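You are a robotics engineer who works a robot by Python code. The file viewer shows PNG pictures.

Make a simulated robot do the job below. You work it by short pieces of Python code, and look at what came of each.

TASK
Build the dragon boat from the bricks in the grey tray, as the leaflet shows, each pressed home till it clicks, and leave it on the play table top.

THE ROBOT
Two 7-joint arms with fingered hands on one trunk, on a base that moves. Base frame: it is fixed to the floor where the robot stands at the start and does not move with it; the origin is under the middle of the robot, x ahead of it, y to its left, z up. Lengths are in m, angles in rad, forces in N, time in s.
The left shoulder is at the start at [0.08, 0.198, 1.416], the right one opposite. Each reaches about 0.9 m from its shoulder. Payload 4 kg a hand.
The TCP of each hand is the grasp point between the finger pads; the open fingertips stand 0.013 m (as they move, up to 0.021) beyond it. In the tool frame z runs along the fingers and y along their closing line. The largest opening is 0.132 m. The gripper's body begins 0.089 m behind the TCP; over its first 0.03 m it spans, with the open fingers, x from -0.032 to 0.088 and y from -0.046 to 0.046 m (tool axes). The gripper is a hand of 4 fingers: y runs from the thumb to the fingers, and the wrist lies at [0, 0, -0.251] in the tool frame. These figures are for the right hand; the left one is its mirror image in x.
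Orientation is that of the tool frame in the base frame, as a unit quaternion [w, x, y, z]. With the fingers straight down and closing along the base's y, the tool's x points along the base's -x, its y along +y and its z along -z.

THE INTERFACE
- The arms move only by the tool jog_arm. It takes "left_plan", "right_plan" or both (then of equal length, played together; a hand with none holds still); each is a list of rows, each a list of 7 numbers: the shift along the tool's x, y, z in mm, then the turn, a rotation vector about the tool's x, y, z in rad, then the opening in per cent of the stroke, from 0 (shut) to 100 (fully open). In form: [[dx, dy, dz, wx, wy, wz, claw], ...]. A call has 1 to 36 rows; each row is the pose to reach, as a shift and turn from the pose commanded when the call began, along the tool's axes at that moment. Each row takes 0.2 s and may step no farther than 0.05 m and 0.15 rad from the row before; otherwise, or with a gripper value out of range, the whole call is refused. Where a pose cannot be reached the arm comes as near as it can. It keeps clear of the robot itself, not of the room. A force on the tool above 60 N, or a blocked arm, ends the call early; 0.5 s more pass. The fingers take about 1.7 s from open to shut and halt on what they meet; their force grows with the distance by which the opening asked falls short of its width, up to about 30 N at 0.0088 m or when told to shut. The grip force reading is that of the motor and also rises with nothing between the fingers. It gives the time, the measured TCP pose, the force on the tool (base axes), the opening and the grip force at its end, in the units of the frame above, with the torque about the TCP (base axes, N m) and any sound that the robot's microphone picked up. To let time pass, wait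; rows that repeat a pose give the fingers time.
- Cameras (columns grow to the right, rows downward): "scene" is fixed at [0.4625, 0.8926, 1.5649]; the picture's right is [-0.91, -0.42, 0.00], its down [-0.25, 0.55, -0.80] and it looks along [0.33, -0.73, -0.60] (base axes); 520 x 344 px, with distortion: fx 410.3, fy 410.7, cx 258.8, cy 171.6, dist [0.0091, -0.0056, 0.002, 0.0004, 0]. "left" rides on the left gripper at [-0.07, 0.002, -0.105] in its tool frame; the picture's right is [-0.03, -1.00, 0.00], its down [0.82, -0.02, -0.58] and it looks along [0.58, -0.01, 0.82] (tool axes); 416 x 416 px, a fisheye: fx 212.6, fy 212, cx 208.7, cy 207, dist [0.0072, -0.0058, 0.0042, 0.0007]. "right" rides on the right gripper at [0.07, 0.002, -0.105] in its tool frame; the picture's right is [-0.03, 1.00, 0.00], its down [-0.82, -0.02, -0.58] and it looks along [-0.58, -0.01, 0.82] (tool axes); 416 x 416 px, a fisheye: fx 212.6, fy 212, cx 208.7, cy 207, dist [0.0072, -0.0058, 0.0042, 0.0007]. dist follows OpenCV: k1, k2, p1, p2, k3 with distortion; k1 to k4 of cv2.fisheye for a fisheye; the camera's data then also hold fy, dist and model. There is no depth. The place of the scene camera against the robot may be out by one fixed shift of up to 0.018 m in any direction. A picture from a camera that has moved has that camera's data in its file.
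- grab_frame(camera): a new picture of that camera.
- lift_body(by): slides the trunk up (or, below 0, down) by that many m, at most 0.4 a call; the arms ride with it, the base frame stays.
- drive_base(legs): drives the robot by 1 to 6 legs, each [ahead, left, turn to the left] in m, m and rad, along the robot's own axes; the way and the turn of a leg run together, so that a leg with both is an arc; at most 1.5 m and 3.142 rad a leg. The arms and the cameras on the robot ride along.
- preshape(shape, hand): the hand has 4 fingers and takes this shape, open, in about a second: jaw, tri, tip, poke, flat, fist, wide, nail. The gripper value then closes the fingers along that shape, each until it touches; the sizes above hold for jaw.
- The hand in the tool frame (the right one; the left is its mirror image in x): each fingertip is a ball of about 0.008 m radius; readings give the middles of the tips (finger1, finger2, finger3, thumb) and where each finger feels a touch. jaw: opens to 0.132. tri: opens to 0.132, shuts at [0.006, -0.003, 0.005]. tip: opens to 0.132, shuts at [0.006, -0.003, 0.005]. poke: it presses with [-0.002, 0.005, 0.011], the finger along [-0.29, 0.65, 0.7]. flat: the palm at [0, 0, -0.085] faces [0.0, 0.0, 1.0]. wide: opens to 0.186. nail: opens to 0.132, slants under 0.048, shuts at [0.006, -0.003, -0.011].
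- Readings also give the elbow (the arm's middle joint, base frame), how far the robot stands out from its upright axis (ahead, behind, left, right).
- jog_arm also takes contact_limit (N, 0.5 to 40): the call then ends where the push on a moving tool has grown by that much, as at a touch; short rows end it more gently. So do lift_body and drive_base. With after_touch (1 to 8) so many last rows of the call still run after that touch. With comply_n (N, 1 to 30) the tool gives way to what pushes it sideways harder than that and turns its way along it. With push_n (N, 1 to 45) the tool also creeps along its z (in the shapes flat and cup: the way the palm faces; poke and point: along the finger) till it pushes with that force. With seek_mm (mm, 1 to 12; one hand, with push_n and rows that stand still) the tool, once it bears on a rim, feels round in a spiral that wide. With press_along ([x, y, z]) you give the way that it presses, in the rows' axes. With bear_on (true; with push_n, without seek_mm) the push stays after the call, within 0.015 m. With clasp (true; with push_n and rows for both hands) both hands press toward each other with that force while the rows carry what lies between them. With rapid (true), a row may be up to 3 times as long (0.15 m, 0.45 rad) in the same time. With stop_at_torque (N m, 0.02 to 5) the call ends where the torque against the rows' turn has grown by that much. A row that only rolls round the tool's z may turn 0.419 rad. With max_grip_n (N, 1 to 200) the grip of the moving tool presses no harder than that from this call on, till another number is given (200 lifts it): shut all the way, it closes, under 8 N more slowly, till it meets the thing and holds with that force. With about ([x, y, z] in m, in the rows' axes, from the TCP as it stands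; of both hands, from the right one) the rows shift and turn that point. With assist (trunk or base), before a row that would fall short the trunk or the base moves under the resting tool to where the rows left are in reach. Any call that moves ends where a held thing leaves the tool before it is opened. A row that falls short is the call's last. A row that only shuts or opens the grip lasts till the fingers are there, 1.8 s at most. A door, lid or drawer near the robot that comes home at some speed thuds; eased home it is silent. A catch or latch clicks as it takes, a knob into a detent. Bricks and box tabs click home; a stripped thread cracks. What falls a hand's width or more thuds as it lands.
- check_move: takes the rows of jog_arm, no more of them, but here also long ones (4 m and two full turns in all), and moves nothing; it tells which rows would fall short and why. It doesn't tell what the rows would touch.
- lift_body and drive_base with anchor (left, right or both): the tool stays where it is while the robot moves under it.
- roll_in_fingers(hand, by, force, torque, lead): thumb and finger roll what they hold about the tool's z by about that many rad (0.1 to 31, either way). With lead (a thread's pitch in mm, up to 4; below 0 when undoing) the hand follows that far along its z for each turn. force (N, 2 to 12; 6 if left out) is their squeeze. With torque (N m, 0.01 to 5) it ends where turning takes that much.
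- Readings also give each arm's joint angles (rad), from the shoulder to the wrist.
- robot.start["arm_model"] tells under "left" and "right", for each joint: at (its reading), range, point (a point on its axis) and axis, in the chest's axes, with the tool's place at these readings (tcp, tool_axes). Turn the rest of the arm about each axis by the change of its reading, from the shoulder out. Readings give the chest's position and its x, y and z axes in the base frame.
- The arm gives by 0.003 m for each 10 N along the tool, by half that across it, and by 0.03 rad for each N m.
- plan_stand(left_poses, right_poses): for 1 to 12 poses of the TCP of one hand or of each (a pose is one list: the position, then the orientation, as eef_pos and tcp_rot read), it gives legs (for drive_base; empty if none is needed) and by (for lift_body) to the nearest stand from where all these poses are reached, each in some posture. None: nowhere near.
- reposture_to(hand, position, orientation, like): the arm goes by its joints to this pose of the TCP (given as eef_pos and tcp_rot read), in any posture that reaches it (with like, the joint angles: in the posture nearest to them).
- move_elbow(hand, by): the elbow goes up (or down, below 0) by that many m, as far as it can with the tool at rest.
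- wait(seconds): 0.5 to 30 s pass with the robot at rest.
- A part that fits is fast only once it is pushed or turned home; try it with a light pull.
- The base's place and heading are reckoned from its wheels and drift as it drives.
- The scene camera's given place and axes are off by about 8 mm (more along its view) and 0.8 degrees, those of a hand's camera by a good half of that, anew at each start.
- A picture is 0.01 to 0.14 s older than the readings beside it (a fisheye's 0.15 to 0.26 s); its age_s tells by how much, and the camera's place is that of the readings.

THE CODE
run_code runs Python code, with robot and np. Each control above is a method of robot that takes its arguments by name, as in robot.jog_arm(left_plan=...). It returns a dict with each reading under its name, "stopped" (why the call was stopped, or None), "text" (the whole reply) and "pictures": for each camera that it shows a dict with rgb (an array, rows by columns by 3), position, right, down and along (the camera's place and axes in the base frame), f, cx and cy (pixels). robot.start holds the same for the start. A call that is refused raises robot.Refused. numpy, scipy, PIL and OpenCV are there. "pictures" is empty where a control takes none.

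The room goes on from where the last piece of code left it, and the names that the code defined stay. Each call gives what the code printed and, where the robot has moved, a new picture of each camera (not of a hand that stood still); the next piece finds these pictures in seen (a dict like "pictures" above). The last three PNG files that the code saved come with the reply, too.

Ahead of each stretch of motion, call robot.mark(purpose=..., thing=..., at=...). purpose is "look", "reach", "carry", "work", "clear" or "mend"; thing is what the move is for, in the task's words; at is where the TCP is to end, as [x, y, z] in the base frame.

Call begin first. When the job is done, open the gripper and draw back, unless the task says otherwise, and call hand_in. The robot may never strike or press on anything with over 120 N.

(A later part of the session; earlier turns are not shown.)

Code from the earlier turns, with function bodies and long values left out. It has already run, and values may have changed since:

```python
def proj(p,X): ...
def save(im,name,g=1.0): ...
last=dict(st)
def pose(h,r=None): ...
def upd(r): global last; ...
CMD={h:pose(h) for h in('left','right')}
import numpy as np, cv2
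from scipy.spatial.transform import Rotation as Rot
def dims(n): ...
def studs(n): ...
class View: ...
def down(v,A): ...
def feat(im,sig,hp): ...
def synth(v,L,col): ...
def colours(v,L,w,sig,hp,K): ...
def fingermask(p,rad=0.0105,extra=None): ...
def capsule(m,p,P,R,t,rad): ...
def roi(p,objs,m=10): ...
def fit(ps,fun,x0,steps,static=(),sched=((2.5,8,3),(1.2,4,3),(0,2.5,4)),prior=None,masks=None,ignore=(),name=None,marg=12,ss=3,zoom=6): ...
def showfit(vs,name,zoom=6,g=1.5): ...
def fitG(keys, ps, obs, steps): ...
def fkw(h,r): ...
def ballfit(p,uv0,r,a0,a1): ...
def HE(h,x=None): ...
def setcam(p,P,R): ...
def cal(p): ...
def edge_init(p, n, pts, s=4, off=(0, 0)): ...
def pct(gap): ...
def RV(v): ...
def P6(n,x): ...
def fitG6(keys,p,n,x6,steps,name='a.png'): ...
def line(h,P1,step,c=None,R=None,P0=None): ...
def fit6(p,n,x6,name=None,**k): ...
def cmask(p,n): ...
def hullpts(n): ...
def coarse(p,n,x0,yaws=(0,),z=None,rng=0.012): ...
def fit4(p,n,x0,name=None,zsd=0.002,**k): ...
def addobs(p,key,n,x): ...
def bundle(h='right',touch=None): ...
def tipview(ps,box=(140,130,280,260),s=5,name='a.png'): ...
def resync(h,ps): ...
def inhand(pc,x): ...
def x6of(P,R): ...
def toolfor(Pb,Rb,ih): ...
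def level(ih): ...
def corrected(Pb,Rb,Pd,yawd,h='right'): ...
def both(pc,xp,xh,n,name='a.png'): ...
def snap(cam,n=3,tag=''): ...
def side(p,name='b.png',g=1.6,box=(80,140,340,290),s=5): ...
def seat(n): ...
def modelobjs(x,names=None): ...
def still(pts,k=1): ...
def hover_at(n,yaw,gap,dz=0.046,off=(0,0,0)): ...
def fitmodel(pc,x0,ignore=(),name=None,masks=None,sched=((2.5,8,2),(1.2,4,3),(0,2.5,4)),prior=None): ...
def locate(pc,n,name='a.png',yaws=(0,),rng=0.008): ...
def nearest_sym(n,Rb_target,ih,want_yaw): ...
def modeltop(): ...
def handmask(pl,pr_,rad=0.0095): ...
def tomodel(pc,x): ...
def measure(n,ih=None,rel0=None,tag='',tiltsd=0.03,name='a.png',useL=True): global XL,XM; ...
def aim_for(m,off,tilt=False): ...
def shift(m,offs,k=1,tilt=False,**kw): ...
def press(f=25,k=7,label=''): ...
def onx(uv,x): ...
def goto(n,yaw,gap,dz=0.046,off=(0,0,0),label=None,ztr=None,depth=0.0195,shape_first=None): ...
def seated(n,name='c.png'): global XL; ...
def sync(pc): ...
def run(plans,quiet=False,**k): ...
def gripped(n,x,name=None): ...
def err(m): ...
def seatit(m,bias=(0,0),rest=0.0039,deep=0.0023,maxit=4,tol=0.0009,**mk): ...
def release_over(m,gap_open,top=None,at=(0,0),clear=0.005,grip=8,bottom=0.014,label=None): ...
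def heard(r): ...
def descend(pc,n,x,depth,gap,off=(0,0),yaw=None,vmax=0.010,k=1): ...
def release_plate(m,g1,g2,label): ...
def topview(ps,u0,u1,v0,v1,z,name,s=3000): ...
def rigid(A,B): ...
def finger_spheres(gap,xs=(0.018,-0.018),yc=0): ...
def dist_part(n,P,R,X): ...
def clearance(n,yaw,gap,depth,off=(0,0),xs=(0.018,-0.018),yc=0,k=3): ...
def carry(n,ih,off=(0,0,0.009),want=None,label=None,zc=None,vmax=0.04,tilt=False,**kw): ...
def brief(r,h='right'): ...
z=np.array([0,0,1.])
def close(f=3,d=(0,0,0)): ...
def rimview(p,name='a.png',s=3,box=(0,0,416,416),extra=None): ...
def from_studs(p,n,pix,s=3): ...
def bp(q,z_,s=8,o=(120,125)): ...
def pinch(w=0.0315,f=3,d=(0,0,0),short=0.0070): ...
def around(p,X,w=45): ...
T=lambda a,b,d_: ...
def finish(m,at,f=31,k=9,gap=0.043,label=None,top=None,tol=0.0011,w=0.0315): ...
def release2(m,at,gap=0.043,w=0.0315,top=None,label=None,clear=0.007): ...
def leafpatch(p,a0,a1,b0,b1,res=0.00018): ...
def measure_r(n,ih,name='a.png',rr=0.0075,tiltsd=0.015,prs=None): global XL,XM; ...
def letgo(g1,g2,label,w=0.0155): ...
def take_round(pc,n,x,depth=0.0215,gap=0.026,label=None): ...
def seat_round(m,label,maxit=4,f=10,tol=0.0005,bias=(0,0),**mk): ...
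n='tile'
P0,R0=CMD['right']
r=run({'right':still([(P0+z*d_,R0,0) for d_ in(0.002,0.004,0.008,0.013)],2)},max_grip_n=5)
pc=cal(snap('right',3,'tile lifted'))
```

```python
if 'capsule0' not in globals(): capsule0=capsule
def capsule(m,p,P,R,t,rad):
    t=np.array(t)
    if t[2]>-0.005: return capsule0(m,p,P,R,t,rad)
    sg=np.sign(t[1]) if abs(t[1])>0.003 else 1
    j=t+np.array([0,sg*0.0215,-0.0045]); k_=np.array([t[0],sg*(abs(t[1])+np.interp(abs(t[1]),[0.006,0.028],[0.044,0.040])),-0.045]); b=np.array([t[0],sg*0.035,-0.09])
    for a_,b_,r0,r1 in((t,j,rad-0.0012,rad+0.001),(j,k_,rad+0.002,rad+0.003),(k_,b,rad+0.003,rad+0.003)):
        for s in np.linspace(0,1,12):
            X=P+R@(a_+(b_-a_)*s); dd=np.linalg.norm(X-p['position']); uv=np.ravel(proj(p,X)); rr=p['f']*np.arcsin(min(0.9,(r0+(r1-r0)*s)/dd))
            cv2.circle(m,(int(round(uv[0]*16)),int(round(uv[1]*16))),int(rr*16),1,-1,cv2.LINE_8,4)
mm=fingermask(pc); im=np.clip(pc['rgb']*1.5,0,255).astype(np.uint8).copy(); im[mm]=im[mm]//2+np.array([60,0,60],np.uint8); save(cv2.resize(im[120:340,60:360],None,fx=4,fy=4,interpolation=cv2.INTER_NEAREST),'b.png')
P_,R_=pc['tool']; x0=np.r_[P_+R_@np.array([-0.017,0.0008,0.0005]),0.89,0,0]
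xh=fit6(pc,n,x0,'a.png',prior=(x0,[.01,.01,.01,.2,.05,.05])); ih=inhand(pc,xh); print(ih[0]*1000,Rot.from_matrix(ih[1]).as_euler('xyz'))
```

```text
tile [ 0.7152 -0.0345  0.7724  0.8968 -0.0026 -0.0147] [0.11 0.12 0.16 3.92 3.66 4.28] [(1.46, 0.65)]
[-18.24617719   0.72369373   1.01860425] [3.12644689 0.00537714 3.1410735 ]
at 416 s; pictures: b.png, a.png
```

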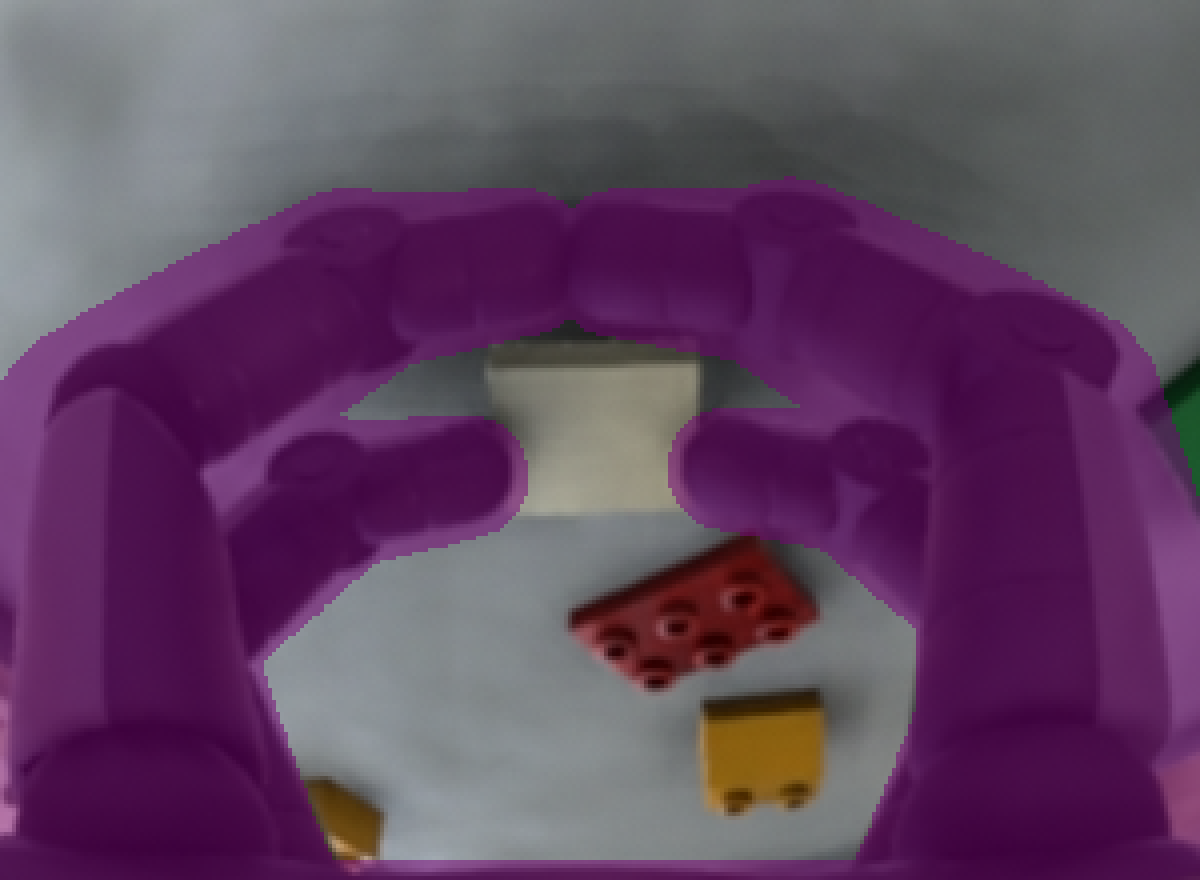

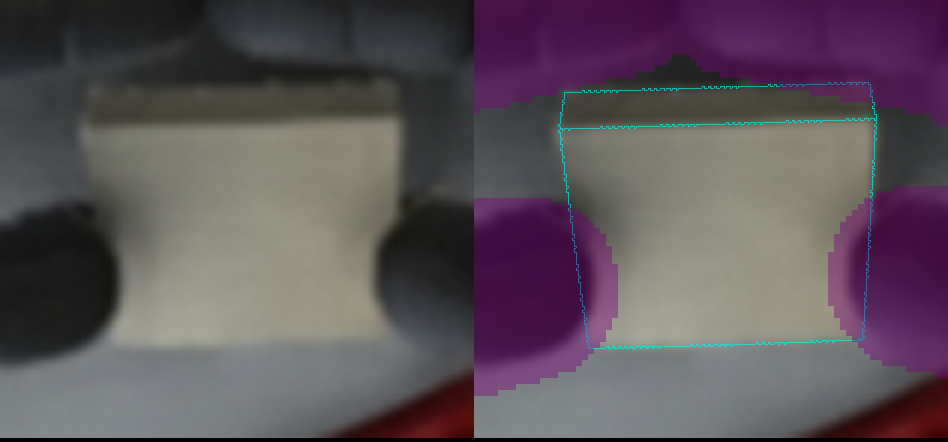

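```python
r=upd(robot.wait(seconds=1.0)); brief(r); print(r['right_fingertips'])
pcb=cal(snap('right',3,'tile lifted2'))
xh2=fit6(pcb,n,xh,None,prior=(x0,[.01,.01,.01,.2,.05,.05])); ih2=inhand(pcb,xh2); print(ih2[0]*1000,Rot.from_matrix(ih2[1]).as_euler('xyz'))
```

```text
t 418.9 pos [ 0.7037 -0.0504  0.7734] aim-meas [-0.1 -1.2  0.5] rot [ 2. -4. -0.] F [-1.2, -0.6, -0.1] mean [-0.11, -0.03, 0.07] gap 0.0102 grip 4.5 
   | right_touch: [-, [-0.0175, 0.0152, -0.0037], [-0.0188, -0.0146, -0.0045], -]
[[0.0183, 0.0045, -0.0109], [-0.0178, 0.0211, -0.012], [-0.0177, -0.0192, -0.0127], [0.0189, -0.0081, -0.0111]]
tile [ 0.715  -0.0347  0.7723  0.9     0.0016 -0.0078] [0.11 0.12 0.16 3.51 3.66 4.46] [(1.52, 0.64)]
[-18.08229361   0.75791518   0.82851604] [3.13445405 0.0042665  3.13795197]
at 420 s; pictures: scene
```

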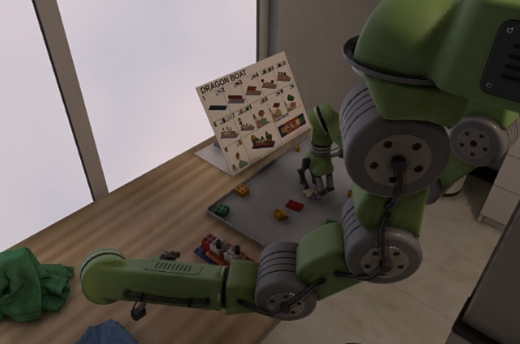

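```python
r,ih=carry(n,(np.array([-0.0185,0.0007,0.0015]),ih2[1]),off=(0,0,0.010),label='cream 2x2 tile',vmax=0.035)
m=measure(n,ih,tiltsd=0.04)
side(m['pl'],box=(190,150,320,250),s=10)
```

```text
t 426.7 pos [0.7293 0.3222 0.8208] aim-meas [-0.1 -2.1  1.7] rot [0. 2. 1.] F [0.1, 0.0, -0.7] mean [0.18, 0.03, -0.21] gap 0.0102 grip 4.8 
   | right_touch: [-, [-0.0187, 0.0167, -0.004], [-0.0186, -0.0147, -0.0036], -]
model R [ 7.9430e-01  3.0360e-01  7.5960e-01  2.8882e+00 -3.4000e-03  7.0000e-04] [(3.02, 0.78)] L-R mm [-1.5 -0.4 -1.  -1.6] [(3.82, 0.69)]
tile off seat mm: right only [ 0.53 -1.67  8.35] [-22.  40.  15.]  both [ 1.9  -1.56  9.78] yaw,tilt mrad [-25.  42.  -3.] sd [0.09 0.08 0.09 4.38 5.32 1.45] [(1.65, 0.9), (6.78, 0.37)]
   in hand [-17.4   0.2   0.3]
at 429 s; pictures: scene, right, a.png, b.png
```

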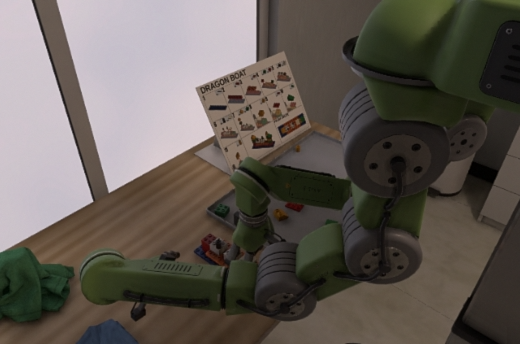

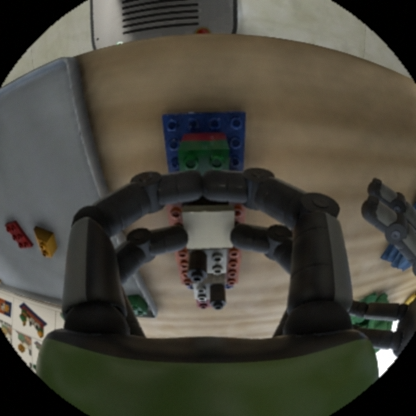

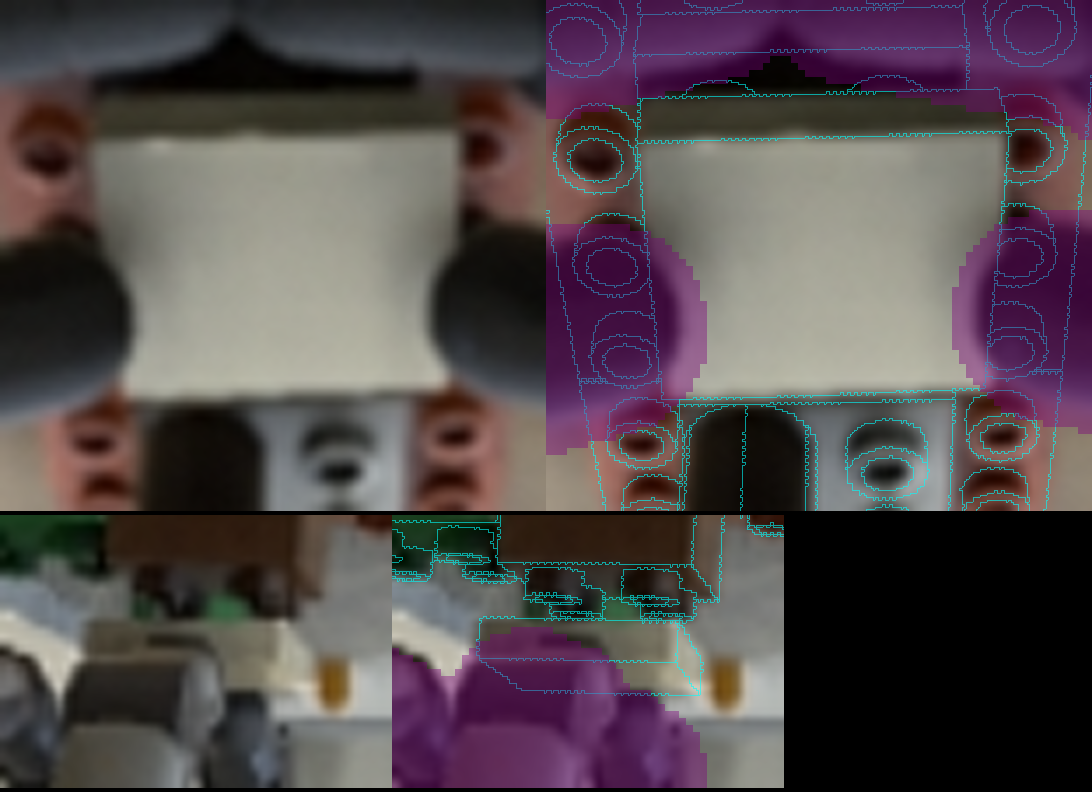

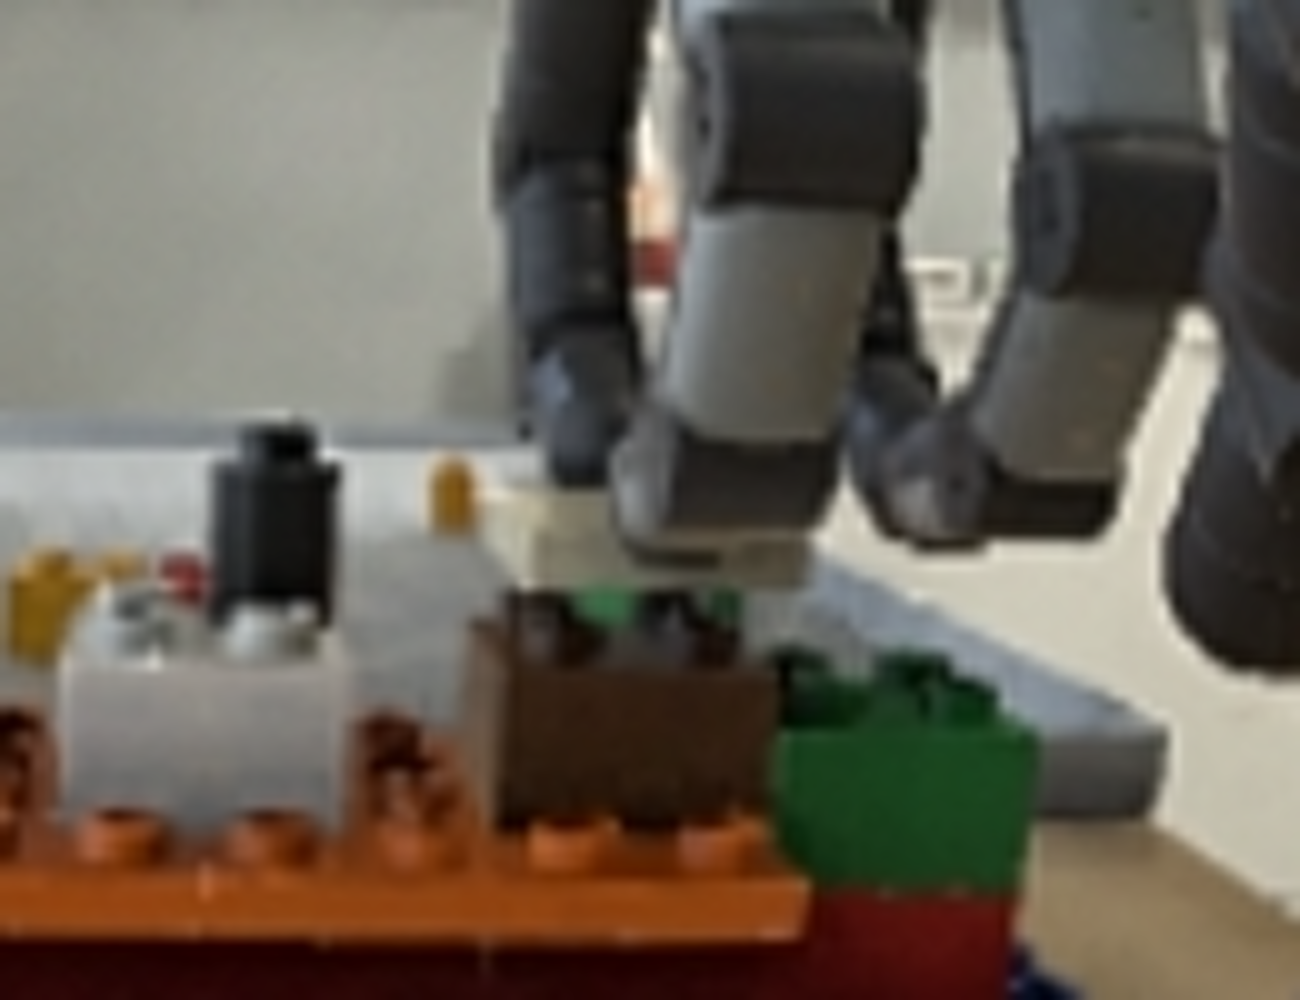

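```python
m=measure(n,ih,tiltsd=0.004); print(err(m))
_,Pm_,Rm_=P6('m',m['xr']); print(Rot.from_matrix(Rm_.T@m['pr']['tool'][1]).as_euler('xyz'))
```

```text
model R [ 7.9430e-01  3.0360e-01  7.5960e-01  2.8882e+00 -2.4000e-03  8.0000e-04] [(2.96, 0.78)] L-R mm [-1.5 -0.4 -1.1 -2.2] [(3.84, 0.69)]
tile off seat mm: right only [ 1.52 -2.15  9.34] [5. 4. 2.]  both [ 1.73 -2.12  9.59] yaw,tilt mrad [5. 5. 1.] sd [0.08 0.05 0.09 2.81 3.19 1.28] [(1.65, 0.9), (6.91, 0.35)]
   in hand [-17.6   0.7   0.4]
(array([ 0.0017344 , -0.00211989,  0.00958517]), np.float64(8.501253624117052e-05))
[3.13966249e+00 2.04485856e-03 3.10345985e-04]
at 433 s; pictures: a.png
```

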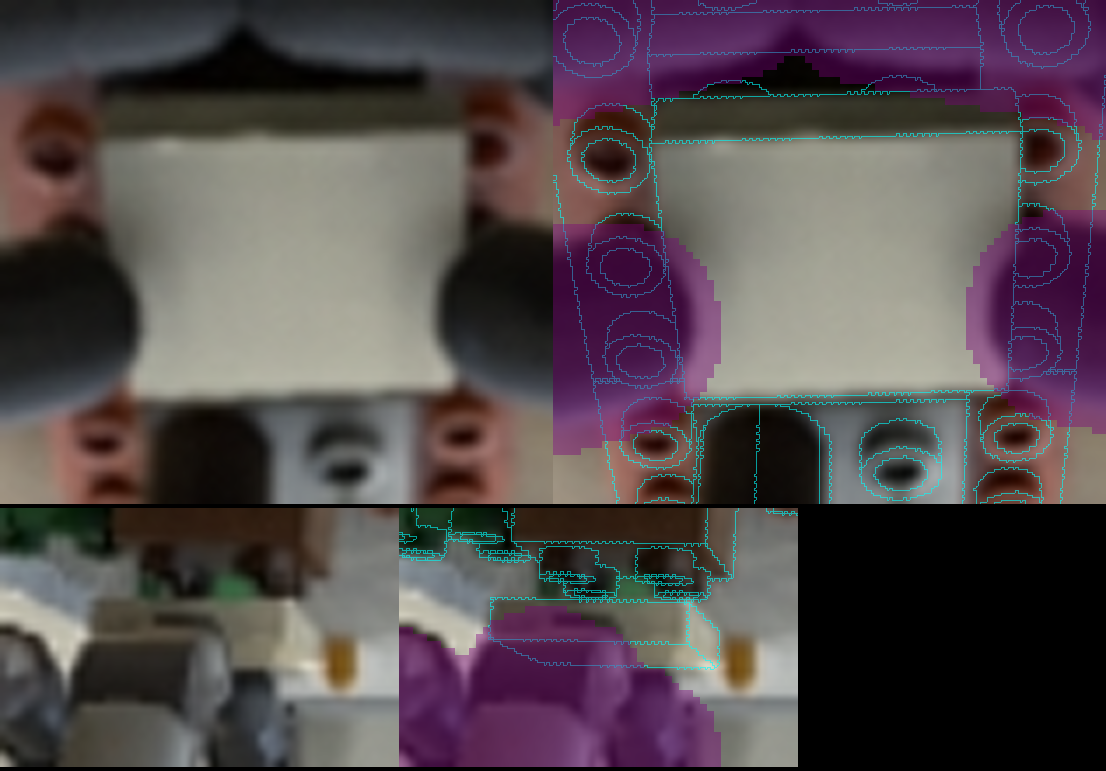

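```python
m,ok=seatit(m,maxit=3,tiltsd=0.004,tol=0.0007); print(ok,err(m),last['right_fingertips']); side(m['pl'],box=(190,150,320,250),s=10)
```

```text
t 436.3 pos [0.7296 0.3185 0.8161] aim-meas [ 0.5 -0.3  2.1] rot [ 2.  2. -4.] F [0.2, 0.8, -0.6] mean [-0.14, 0.16, -0.33] gap 0.0102 grip 5.2 
   | right_touch: [-, [-0.0188, 0.0161, -0.0034], [-0.0178, -0.0152, -0.0038], -]
model R [ 7.9430e-01  3.0330e-01  7.5870e-01  2.8889e+00 -3.7000e-03  1.1000e-03] [(2.92, 0.78)] L-R mm [-1.4 -0.1 -0.1 -1.8] [(3.8, 0.68)]
tile off seat mm: right only [-0.24  0.52  5.45] [8. 3. 7.]  both [0.17 0.58 5.88] yaw,tilt mrad [6. 5. 2.] sd [0.06 0.05 0.06 2.59 2.87 1.08] [(1.55, 0.92), (6.09, 0.69)]
   in hand [-17.6   0.8   0.3]
t 442.0 pos [0.7301 0.3181 0.816 ] aim-meas [ 0.3  0.6 -1.4] rot [ 0.  0. -2.] F [0.6, -1.8, 2.2] mean [-0.33, -0.36, 1.77] gap 0.0102 grip 4.7 
   | right_touch: [-, [-0.0205, 0.0159, -0.0055], [-0.0157, -0.0154, -0.0055], -]
model R [ 7.9410e-01  3.0270e-01  7.6060e-01  2.8918e+00 -3.0000e-03  1.0000e-03] [(2.88, 0.77)] L-R mm [-1.4  0.2 -2.1 -1.3] [(3.51, 0.68)]
tile off seat mm: right only [0.17 0.15 3.84] [-5.  2.  5.]  both [-0.08  0.17  3.56] yaw,tilt mrad [-9.  7.  7.] sd [0.06 0.06 0.07 2.92 3.05 1.18] [(1.61, 0.92), (5.64, 0.67)]
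   in hand [-17.6   0.6   0.3]
=> on its studs
True (array([-8.33517841e-05,  1.69599466e-04,  3.55588396e-03]), np.float64(0.0001348165768719188)) [[0.0183, 0.0045, -0.0109], [-0.0178, 0.0211, -0.012], [-0.0177, -0.0192, -0.0127], [0.0189, -0.0081, -0.0111]]
at 445 s; pictures: scene, right, b.png
```

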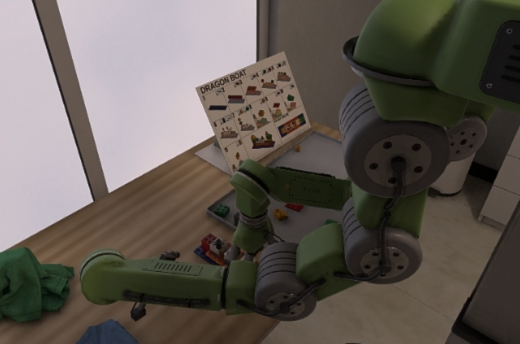

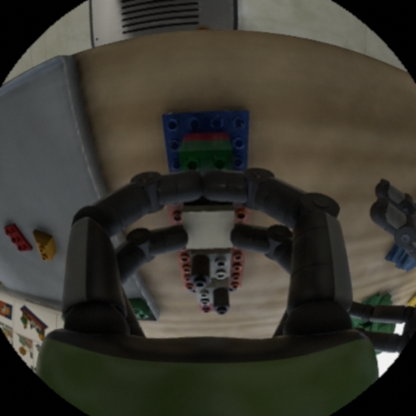

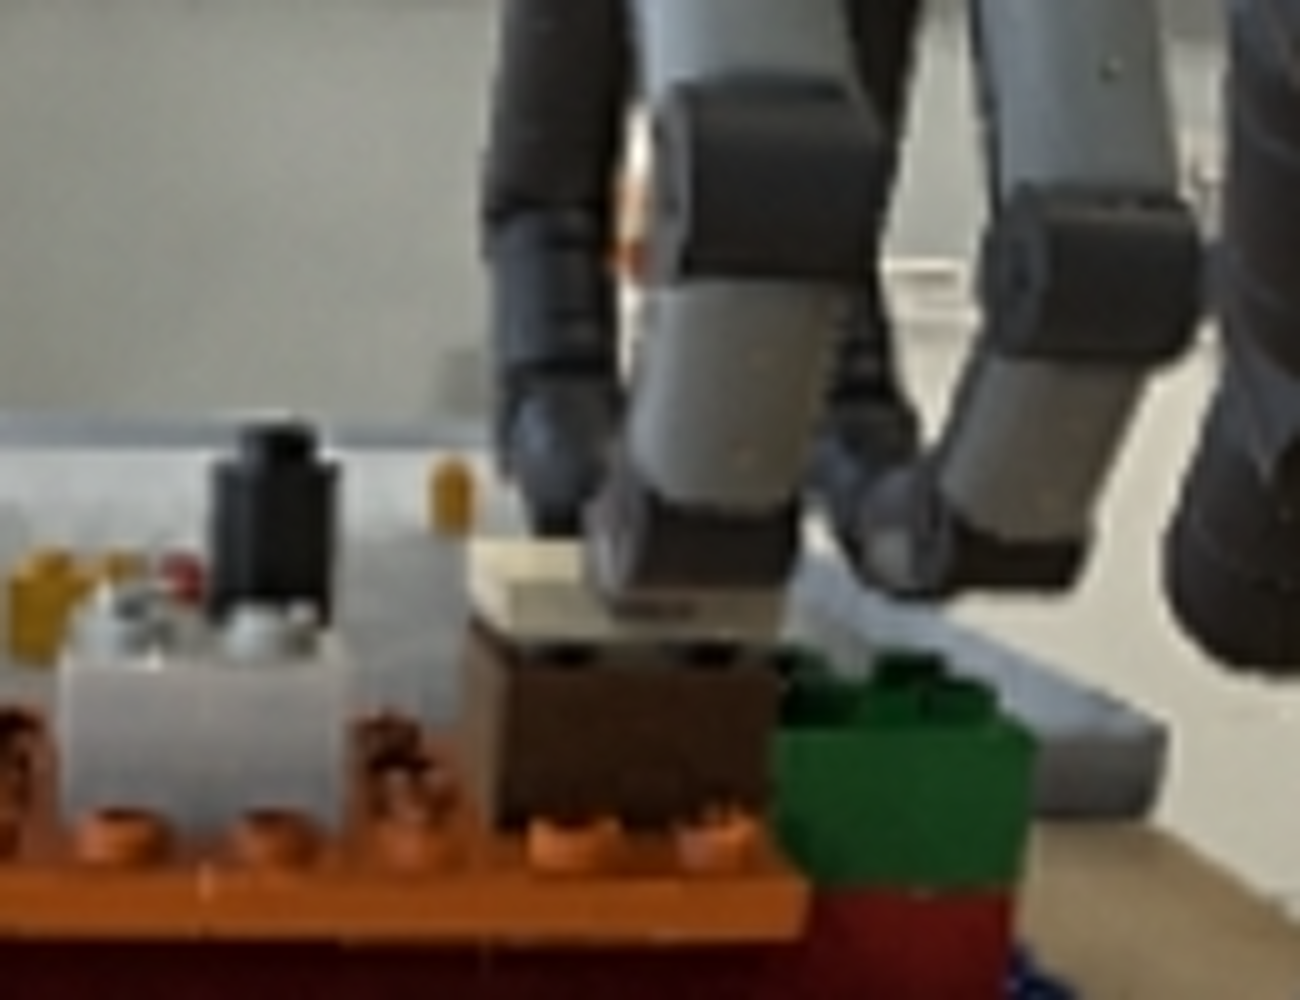

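```python
def release2(m,at,gap=0.043,w=0.0315,top=None,label=None,clear=0.007,bottom=0.0152):
    n=m['n']; P0,R0=CMD['right']; t=m['ih'][0]; go=pct(gap); F=max(0,last.get('right_mean force',last['right_force'])[2]); u=F*4.5e-4
    top=dims(n)[2]+(0.0044 if studs(n) else 0) if top is None else top
    up=top-t[2]+bottom+clear+u; sh=R0@np.array([t[0]-at[0],t[1]-at[1],0])
    robot.mark(purpose='work',thing=label,at=list(map(float,P0+z*(up-0.010)+sh)))
    r=run({'right':[(P0+z*u*0.6,R0,pct((w+gap)/2)),(P0+z*(u+0.0005),R0,go),(P0+z*(u+0.0005),R0,go)]},quiet=True)
    ty=np.abs(np.array(r['right_fingertips'])[:,1]); print('   opened',ty)
    if ty.min()<w/2+0.0085: raise RuntimeError('not open')
    pts=[(P0+z*(u+0.005),R0,go),(P0+z*up*0.65+sh*0.3,R0,go),(P0+z*up+sh,R0,go),(P0+z*(up+0.001)+sh,R0,go*0.5),(P0+z*up+sh,R0,0),(P0+z*up+sh,R0,0)]
    if up<0.016: pts=pts[1:]
    return run({'right':pts},max_grip_n=8)
r=release2(m,(-0.019,0),gap=0.041,label='cream 2x2 tile',bottom=-0.0015,clear=0.006); print(r['right_fingertips'])
m2=measure(n,rel0=m['rel'],tiltsd=0.01); print(err(m2)); side(m2['pl'],box=(190,150,320,250),s=10)
```

```text
opened [0.0274 0.0287 0.0274 0.0282]
t 448.4 pos [0.7304 0.3201 0.8257] aim-meas [-1.2 -0.4  0.3] rot [ 0.  0. -2.] F [0.5, 0.7, 0.0] mean None gap 0.0168 grip 0.1 
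[[0.018, 0.0148, -0.0105], [-0.0179, 0.0131, -0.0106], [-0.018, -0.0137, -0.0112], [0.0188, -0.0171, -0.0097]]
model R [ 7.944e-01  3.032e-01  7.599e-01  2.892e+00 -1.600e-03  2.300e-03] [(3.09, 0.75)] L-R mm [-1.7 -0.2 -1.4 -2.6] [(3.6, 0.69)]
tile off seat mm: right only [ 1.41 -0.16  5.37] [ -3.   2. -12.]  both [-0.04  0.17  3.54] yaw,tilt mrad [-6. 15.  6.] sd [0.09 0.11 0.09 5.99 5.96 3.87] [(2.54, 0.49), (4.94, 0.73)]
   in hand [-18.7  -0.2  11.4]
(array([-3.88782778e-05,  1.65373300e-04,  3.54288633e-03]), np.float64(0.00010166171919253701))
at 449 s; pictures: scene, right, a.png, b.png
```

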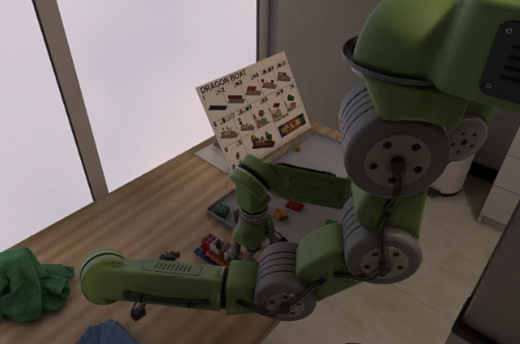

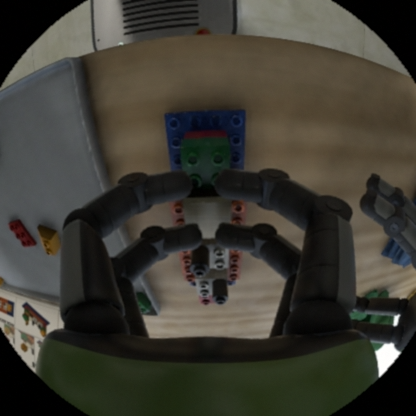

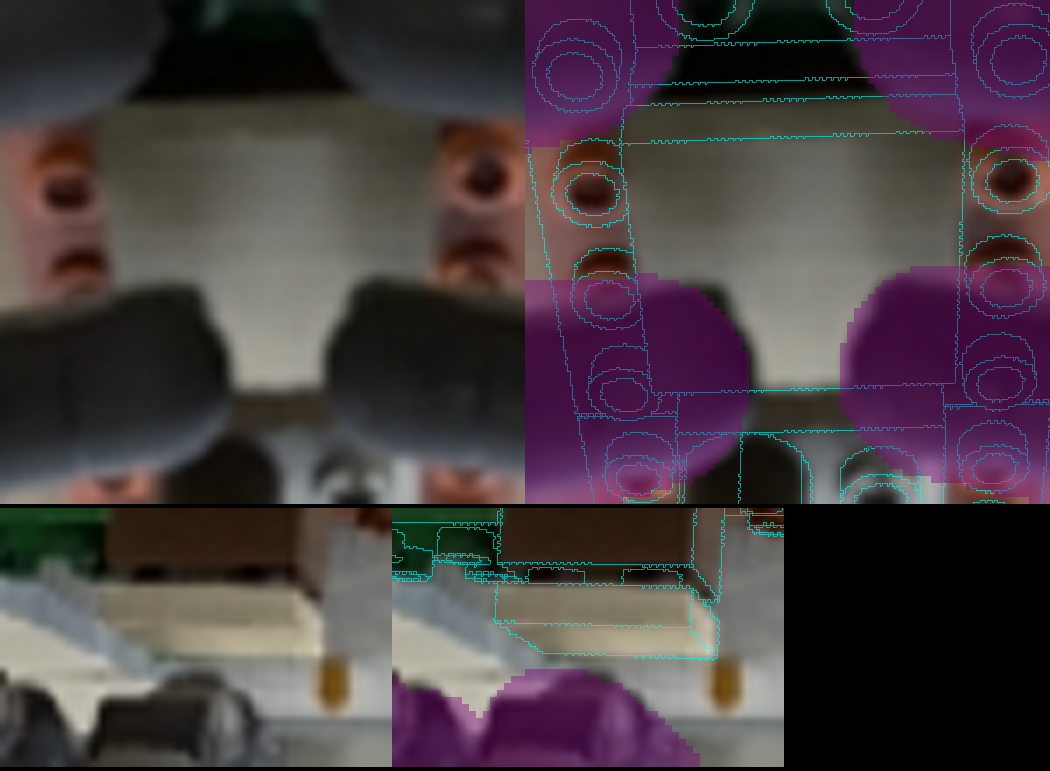

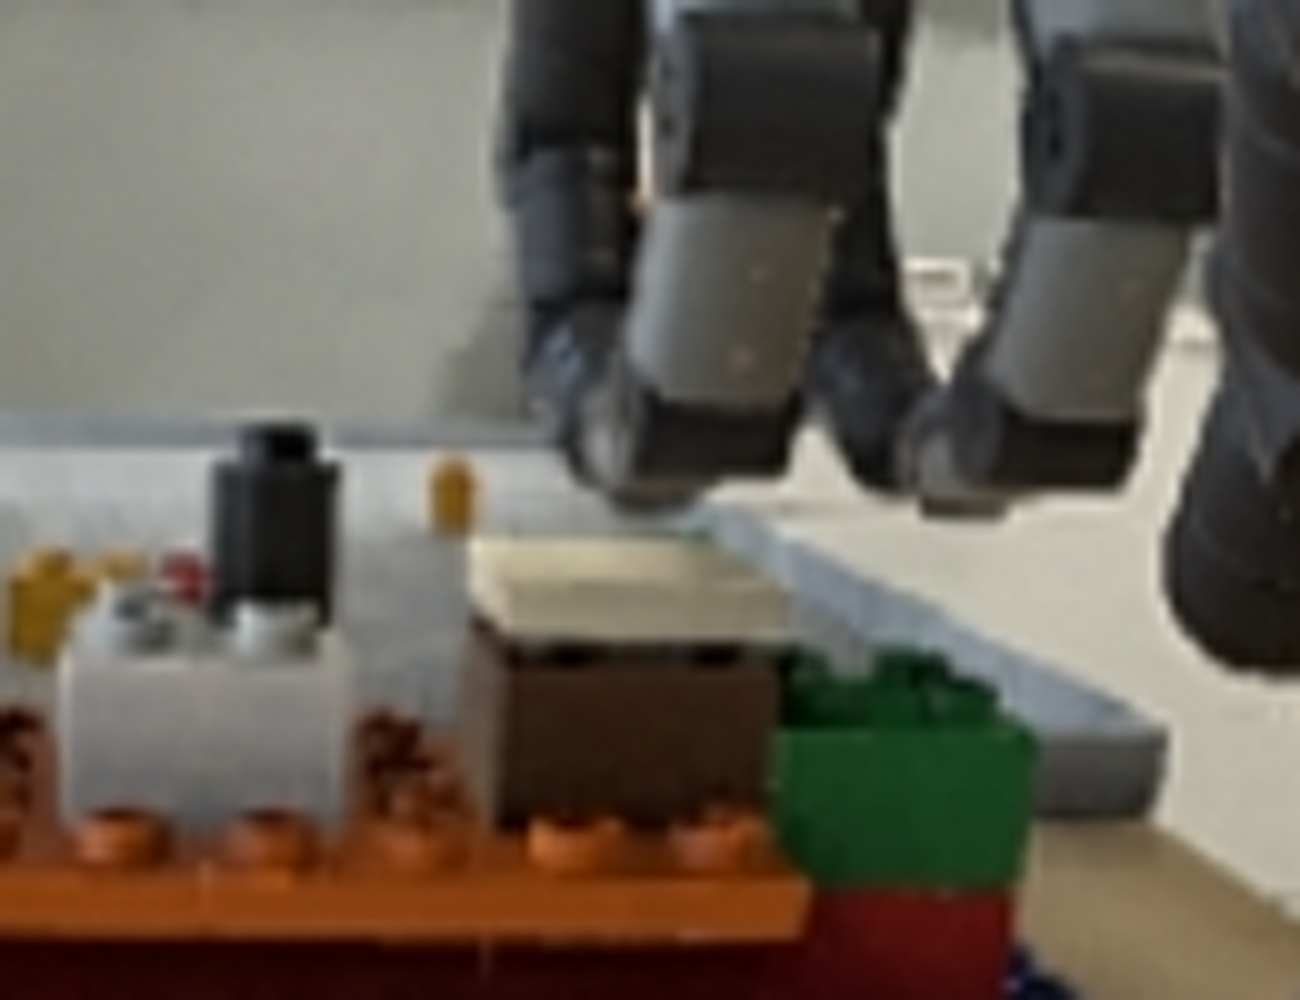

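```python
import inspect
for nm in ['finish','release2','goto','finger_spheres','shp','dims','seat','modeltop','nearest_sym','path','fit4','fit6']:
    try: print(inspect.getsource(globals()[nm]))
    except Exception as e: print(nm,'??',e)
print(last['right_fingertips'], last['right_force'], pose('right')[0])
```

```text
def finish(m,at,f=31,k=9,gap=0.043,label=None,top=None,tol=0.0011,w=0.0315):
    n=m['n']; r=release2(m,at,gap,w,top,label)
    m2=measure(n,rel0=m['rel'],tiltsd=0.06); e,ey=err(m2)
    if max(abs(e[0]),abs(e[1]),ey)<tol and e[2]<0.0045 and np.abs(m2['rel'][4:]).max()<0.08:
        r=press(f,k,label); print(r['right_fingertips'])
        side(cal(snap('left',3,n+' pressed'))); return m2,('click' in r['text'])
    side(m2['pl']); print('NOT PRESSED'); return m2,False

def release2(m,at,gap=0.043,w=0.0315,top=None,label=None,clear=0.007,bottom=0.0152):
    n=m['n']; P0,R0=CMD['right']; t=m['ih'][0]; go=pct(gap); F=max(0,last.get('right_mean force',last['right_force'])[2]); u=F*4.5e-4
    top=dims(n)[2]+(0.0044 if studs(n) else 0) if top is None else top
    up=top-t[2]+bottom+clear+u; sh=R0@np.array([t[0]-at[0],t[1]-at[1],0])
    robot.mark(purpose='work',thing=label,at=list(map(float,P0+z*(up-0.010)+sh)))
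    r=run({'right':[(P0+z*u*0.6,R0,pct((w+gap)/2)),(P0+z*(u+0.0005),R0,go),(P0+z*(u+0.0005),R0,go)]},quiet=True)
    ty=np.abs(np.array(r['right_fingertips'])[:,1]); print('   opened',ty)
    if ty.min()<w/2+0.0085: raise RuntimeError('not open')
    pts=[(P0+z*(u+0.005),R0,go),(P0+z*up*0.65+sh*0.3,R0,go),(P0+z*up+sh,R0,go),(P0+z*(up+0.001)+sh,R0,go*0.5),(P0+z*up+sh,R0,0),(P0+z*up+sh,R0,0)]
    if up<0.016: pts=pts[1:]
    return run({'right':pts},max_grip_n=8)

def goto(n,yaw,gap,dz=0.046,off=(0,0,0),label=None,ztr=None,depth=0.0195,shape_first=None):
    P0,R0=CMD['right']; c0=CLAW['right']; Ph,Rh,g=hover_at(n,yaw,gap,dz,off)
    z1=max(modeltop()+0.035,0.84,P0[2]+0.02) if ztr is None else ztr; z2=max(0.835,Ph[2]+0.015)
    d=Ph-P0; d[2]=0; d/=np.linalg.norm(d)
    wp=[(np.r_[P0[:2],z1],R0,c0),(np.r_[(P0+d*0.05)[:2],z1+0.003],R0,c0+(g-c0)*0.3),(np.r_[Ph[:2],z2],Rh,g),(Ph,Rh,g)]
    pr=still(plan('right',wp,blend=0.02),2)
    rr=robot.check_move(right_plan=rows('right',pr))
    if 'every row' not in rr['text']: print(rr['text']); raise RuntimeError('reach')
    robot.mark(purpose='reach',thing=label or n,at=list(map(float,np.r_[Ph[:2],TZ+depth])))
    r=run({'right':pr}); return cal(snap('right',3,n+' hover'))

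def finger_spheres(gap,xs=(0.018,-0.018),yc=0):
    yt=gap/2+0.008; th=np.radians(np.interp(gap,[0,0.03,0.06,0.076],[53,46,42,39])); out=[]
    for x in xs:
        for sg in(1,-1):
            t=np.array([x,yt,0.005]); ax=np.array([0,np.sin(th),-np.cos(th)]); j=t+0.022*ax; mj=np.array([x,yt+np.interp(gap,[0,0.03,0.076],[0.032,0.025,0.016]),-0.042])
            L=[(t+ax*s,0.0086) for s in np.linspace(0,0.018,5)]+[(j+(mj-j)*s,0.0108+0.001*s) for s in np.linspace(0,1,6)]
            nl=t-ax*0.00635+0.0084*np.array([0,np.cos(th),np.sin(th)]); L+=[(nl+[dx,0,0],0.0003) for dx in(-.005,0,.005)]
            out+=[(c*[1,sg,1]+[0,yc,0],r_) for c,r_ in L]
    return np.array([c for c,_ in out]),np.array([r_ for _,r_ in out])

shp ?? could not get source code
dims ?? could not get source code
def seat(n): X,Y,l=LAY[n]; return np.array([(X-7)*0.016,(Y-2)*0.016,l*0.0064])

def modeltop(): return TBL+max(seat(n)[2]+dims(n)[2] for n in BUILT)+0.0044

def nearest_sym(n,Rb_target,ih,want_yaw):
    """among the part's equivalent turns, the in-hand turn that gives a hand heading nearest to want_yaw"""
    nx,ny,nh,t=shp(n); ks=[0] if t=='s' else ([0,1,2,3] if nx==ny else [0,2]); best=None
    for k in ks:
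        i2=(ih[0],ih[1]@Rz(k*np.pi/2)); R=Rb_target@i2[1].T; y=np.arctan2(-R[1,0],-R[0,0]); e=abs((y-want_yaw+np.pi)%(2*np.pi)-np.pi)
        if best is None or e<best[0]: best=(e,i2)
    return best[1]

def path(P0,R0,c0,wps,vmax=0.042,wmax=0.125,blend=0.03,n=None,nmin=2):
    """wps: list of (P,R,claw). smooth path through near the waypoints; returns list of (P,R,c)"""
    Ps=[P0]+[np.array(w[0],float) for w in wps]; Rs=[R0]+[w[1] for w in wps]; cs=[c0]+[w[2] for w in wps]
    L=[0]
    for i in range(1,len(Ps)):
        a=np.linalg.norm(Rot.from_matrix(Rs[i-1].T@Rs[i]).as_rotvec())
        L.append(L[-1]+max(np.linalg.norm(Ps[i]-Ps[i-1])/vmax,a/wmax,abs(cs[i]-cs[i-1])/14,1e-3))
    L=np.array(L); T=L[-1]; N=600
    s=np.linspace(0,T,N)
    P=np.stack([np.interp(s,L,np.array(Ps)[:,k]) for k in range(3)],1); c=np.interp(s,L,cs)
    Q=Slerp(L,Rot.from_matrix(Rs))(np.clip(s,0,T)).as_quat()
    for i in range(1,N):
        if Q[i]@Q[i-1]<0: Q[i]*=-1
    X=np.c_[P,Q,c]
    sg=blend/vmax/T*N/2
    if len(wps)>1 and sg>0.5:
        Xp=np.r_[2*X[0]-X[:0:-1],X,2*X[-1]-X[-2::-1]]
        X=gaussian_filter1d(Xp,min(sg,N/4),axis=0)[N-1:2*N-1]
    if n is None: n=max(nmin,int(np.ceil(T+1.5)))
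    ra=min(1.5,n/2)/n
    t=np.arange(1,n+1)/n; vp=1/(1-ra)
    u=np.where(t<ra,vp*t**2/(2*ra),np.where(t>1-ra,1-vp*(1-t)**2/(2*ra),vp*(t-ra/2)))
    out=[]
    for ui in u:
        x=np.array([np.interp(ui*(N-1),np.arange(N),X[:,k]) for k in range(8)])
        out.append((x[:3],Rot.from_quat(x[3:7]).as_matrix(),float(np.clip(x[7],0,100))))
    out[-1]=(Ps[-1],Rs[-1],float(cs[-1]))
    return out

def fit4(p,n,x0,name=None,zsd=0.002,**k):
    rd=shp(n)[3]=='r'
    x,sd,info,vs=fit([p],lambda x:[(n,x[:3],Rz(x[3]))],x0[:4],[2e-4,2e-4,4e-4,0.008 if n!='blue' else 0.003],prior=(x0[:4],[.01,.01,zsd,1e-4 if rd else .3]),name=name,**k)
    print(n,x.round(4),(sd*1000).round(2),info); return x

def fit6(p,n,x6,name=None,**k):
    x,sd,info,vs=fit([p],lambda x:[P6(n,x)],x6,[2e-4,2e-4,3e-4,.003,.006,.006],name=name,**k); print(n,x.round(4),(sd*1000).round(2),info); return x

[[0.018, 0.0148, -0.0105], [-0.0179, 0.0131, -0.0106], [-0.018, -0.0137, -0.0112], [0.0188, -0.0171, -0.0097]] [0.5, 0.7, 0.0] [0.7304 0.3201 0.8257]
at 449 s; pictures: none, as the robot has not moved
```

```python
r=robot.grab_frame(camera='right'); print({k:v for k,v in r.items() if k!='pictures'})
pl=cal(snap('left',3,'tile before press')); side(pl,'b.png')
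pr_=snap('right',3,'tile before press'); save(cv2.resize(pr_['rgb'],None,fx=2.5,fy=2.5,interpolation=cv2.INTER_CUBIC),'a.png',1.3)
```

```text
{'stopped': None, 'text': 'taken', 'taken': ''}
at 449 s; pictures: b.png, a.png
```

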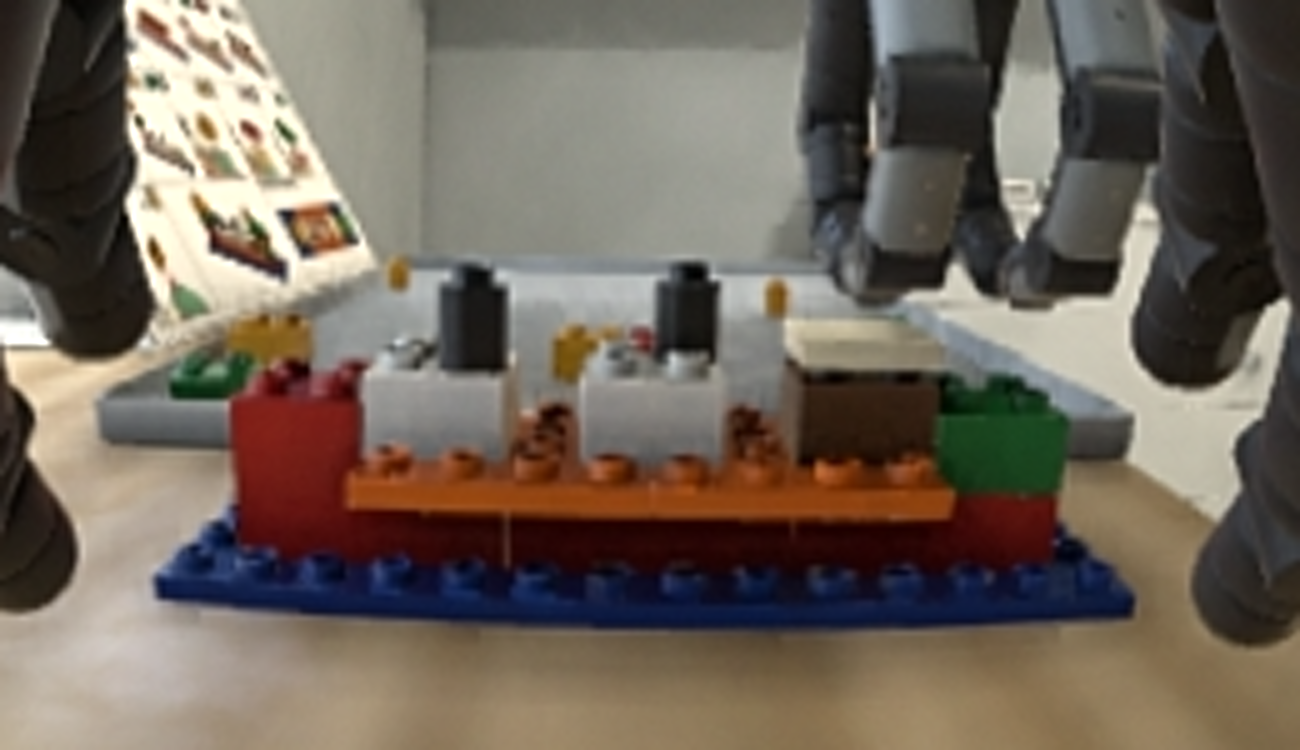

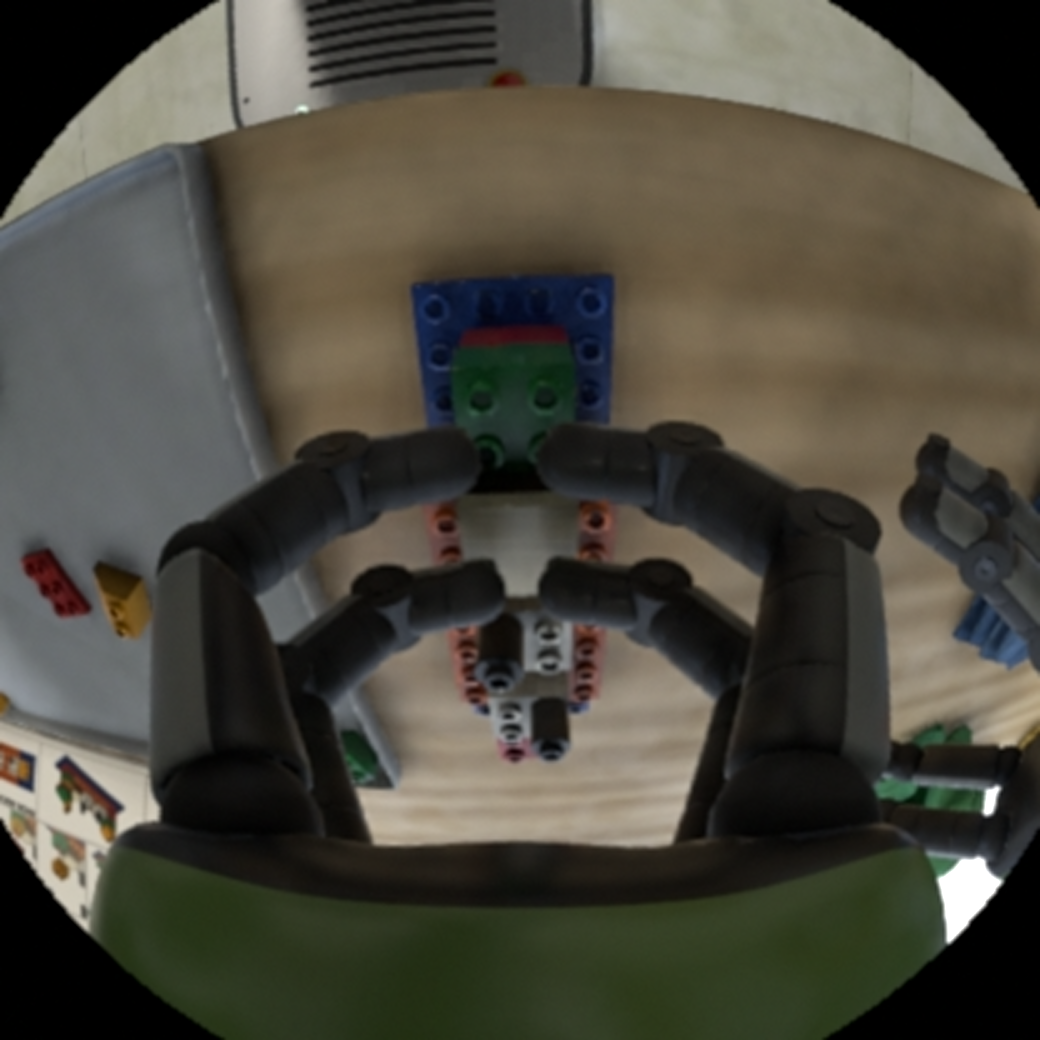

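```python
r=press(29,12,'cream 2x2 tile'); print(r['text']); print(r['right_fingertips'])
side(cal(snap('left',3,'tile pressed')))
```

```text
t 451.3 pos [0.7309 0.3224 0.8113] aim-meas [-1.7 -2.7 14.7] rot [-3. 27. -0.] F [-4.3, -2.6, 29.0] mean [-3.61, -1.82, 19.87] gap 0.0004 grip 8.0 
   | right_touch: [-, [-0.017, 0.0015, -0.0074], [-0.0173, -0.0049, -0.0073], -]
   | heard: click
clock: 451.3
left_eef_pos: [0.8282, 0.4225, 0.8296]
left_tcp_rot: [-0.303, -0.559, 0.736, -0.233]
left_force: [-0.3, -0.5, -1.0]
left_mean force: [-0.02, 0.02, 0.02]
left_moment: [-0.02, -0.02, 0.01]
left_finger_gap: 0.1318
left_finger_force: 0.0
left_shape: jaw
left_fingertips: [[-0.0187, 0.0742, 0.0051], [0.0178, 0.0737, 0.0048], [0.0177, -0.0744, 0.0057], [-0.0181, -0.0743, 0.0048]]
left_joint angles: [0.62, -0.105, 0.716, 0.995, 2.665, 2.723, -1.614]
left_elbow: [0.5879, 0.4892, 1.0339]
right_eef_pos: [0.7309, 0.3224, 0.8113]
right_tcp_rot: [0.013, 0.131, 0.991, 0.003]
right_force: [-4.3, -2.6, 29.0]
right_mean force: [-3.61, -1.82, 19.87]
right_moment: [-0.13, -0.45, -0.06]
right_finger_gap: 0.0004
right_finger_force: 8.0
right_shape: nail
right_fingertips: [[0.0181, 0.0049, -0.0112], [-0.0183, 0.0059, -0.0133], [-0.0179, -0.0068, -0.0128], [0.0193, -0.0067, -0.0108]]
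right_touch: [-, [-0.017, 0.0015, -0.0074], [-0.0173, -0.0049, -0.0073], -]
right_joint angles: [-0.899, 0.199, 0.15, 1.524, 2.253, 2.349, 1.59]
right_elbow: [0.4825, 0.1446, 1.0046]
right joints allow a turn about the tool's z of: [1.396, -4.712]
trunk travel left (down, up): [-0.726, 0.114]
robot x, y, heading: [0.3585, 0.2814, -0.265]
stands out: [0.5, 0.275, 0.501, 0.293]
chest position: [0.3542, 0.2808, 1.317]
chest axes: [[0.9647, -0.2635, 0.0013], [0.2635, 0.9647, 0.0002], [-0.0013, 0.0001, 1.0]]
heard: click
stops so far: 1
[[0.0181, 0.0049, -0.0112], [-0.0183, 0.0059, -0.0133], [-0.0179, -0.0068, -0.0128], [0.0193, -0.0067, -0.0108]]
at 451 s; pictures: scene, right, b.png
```

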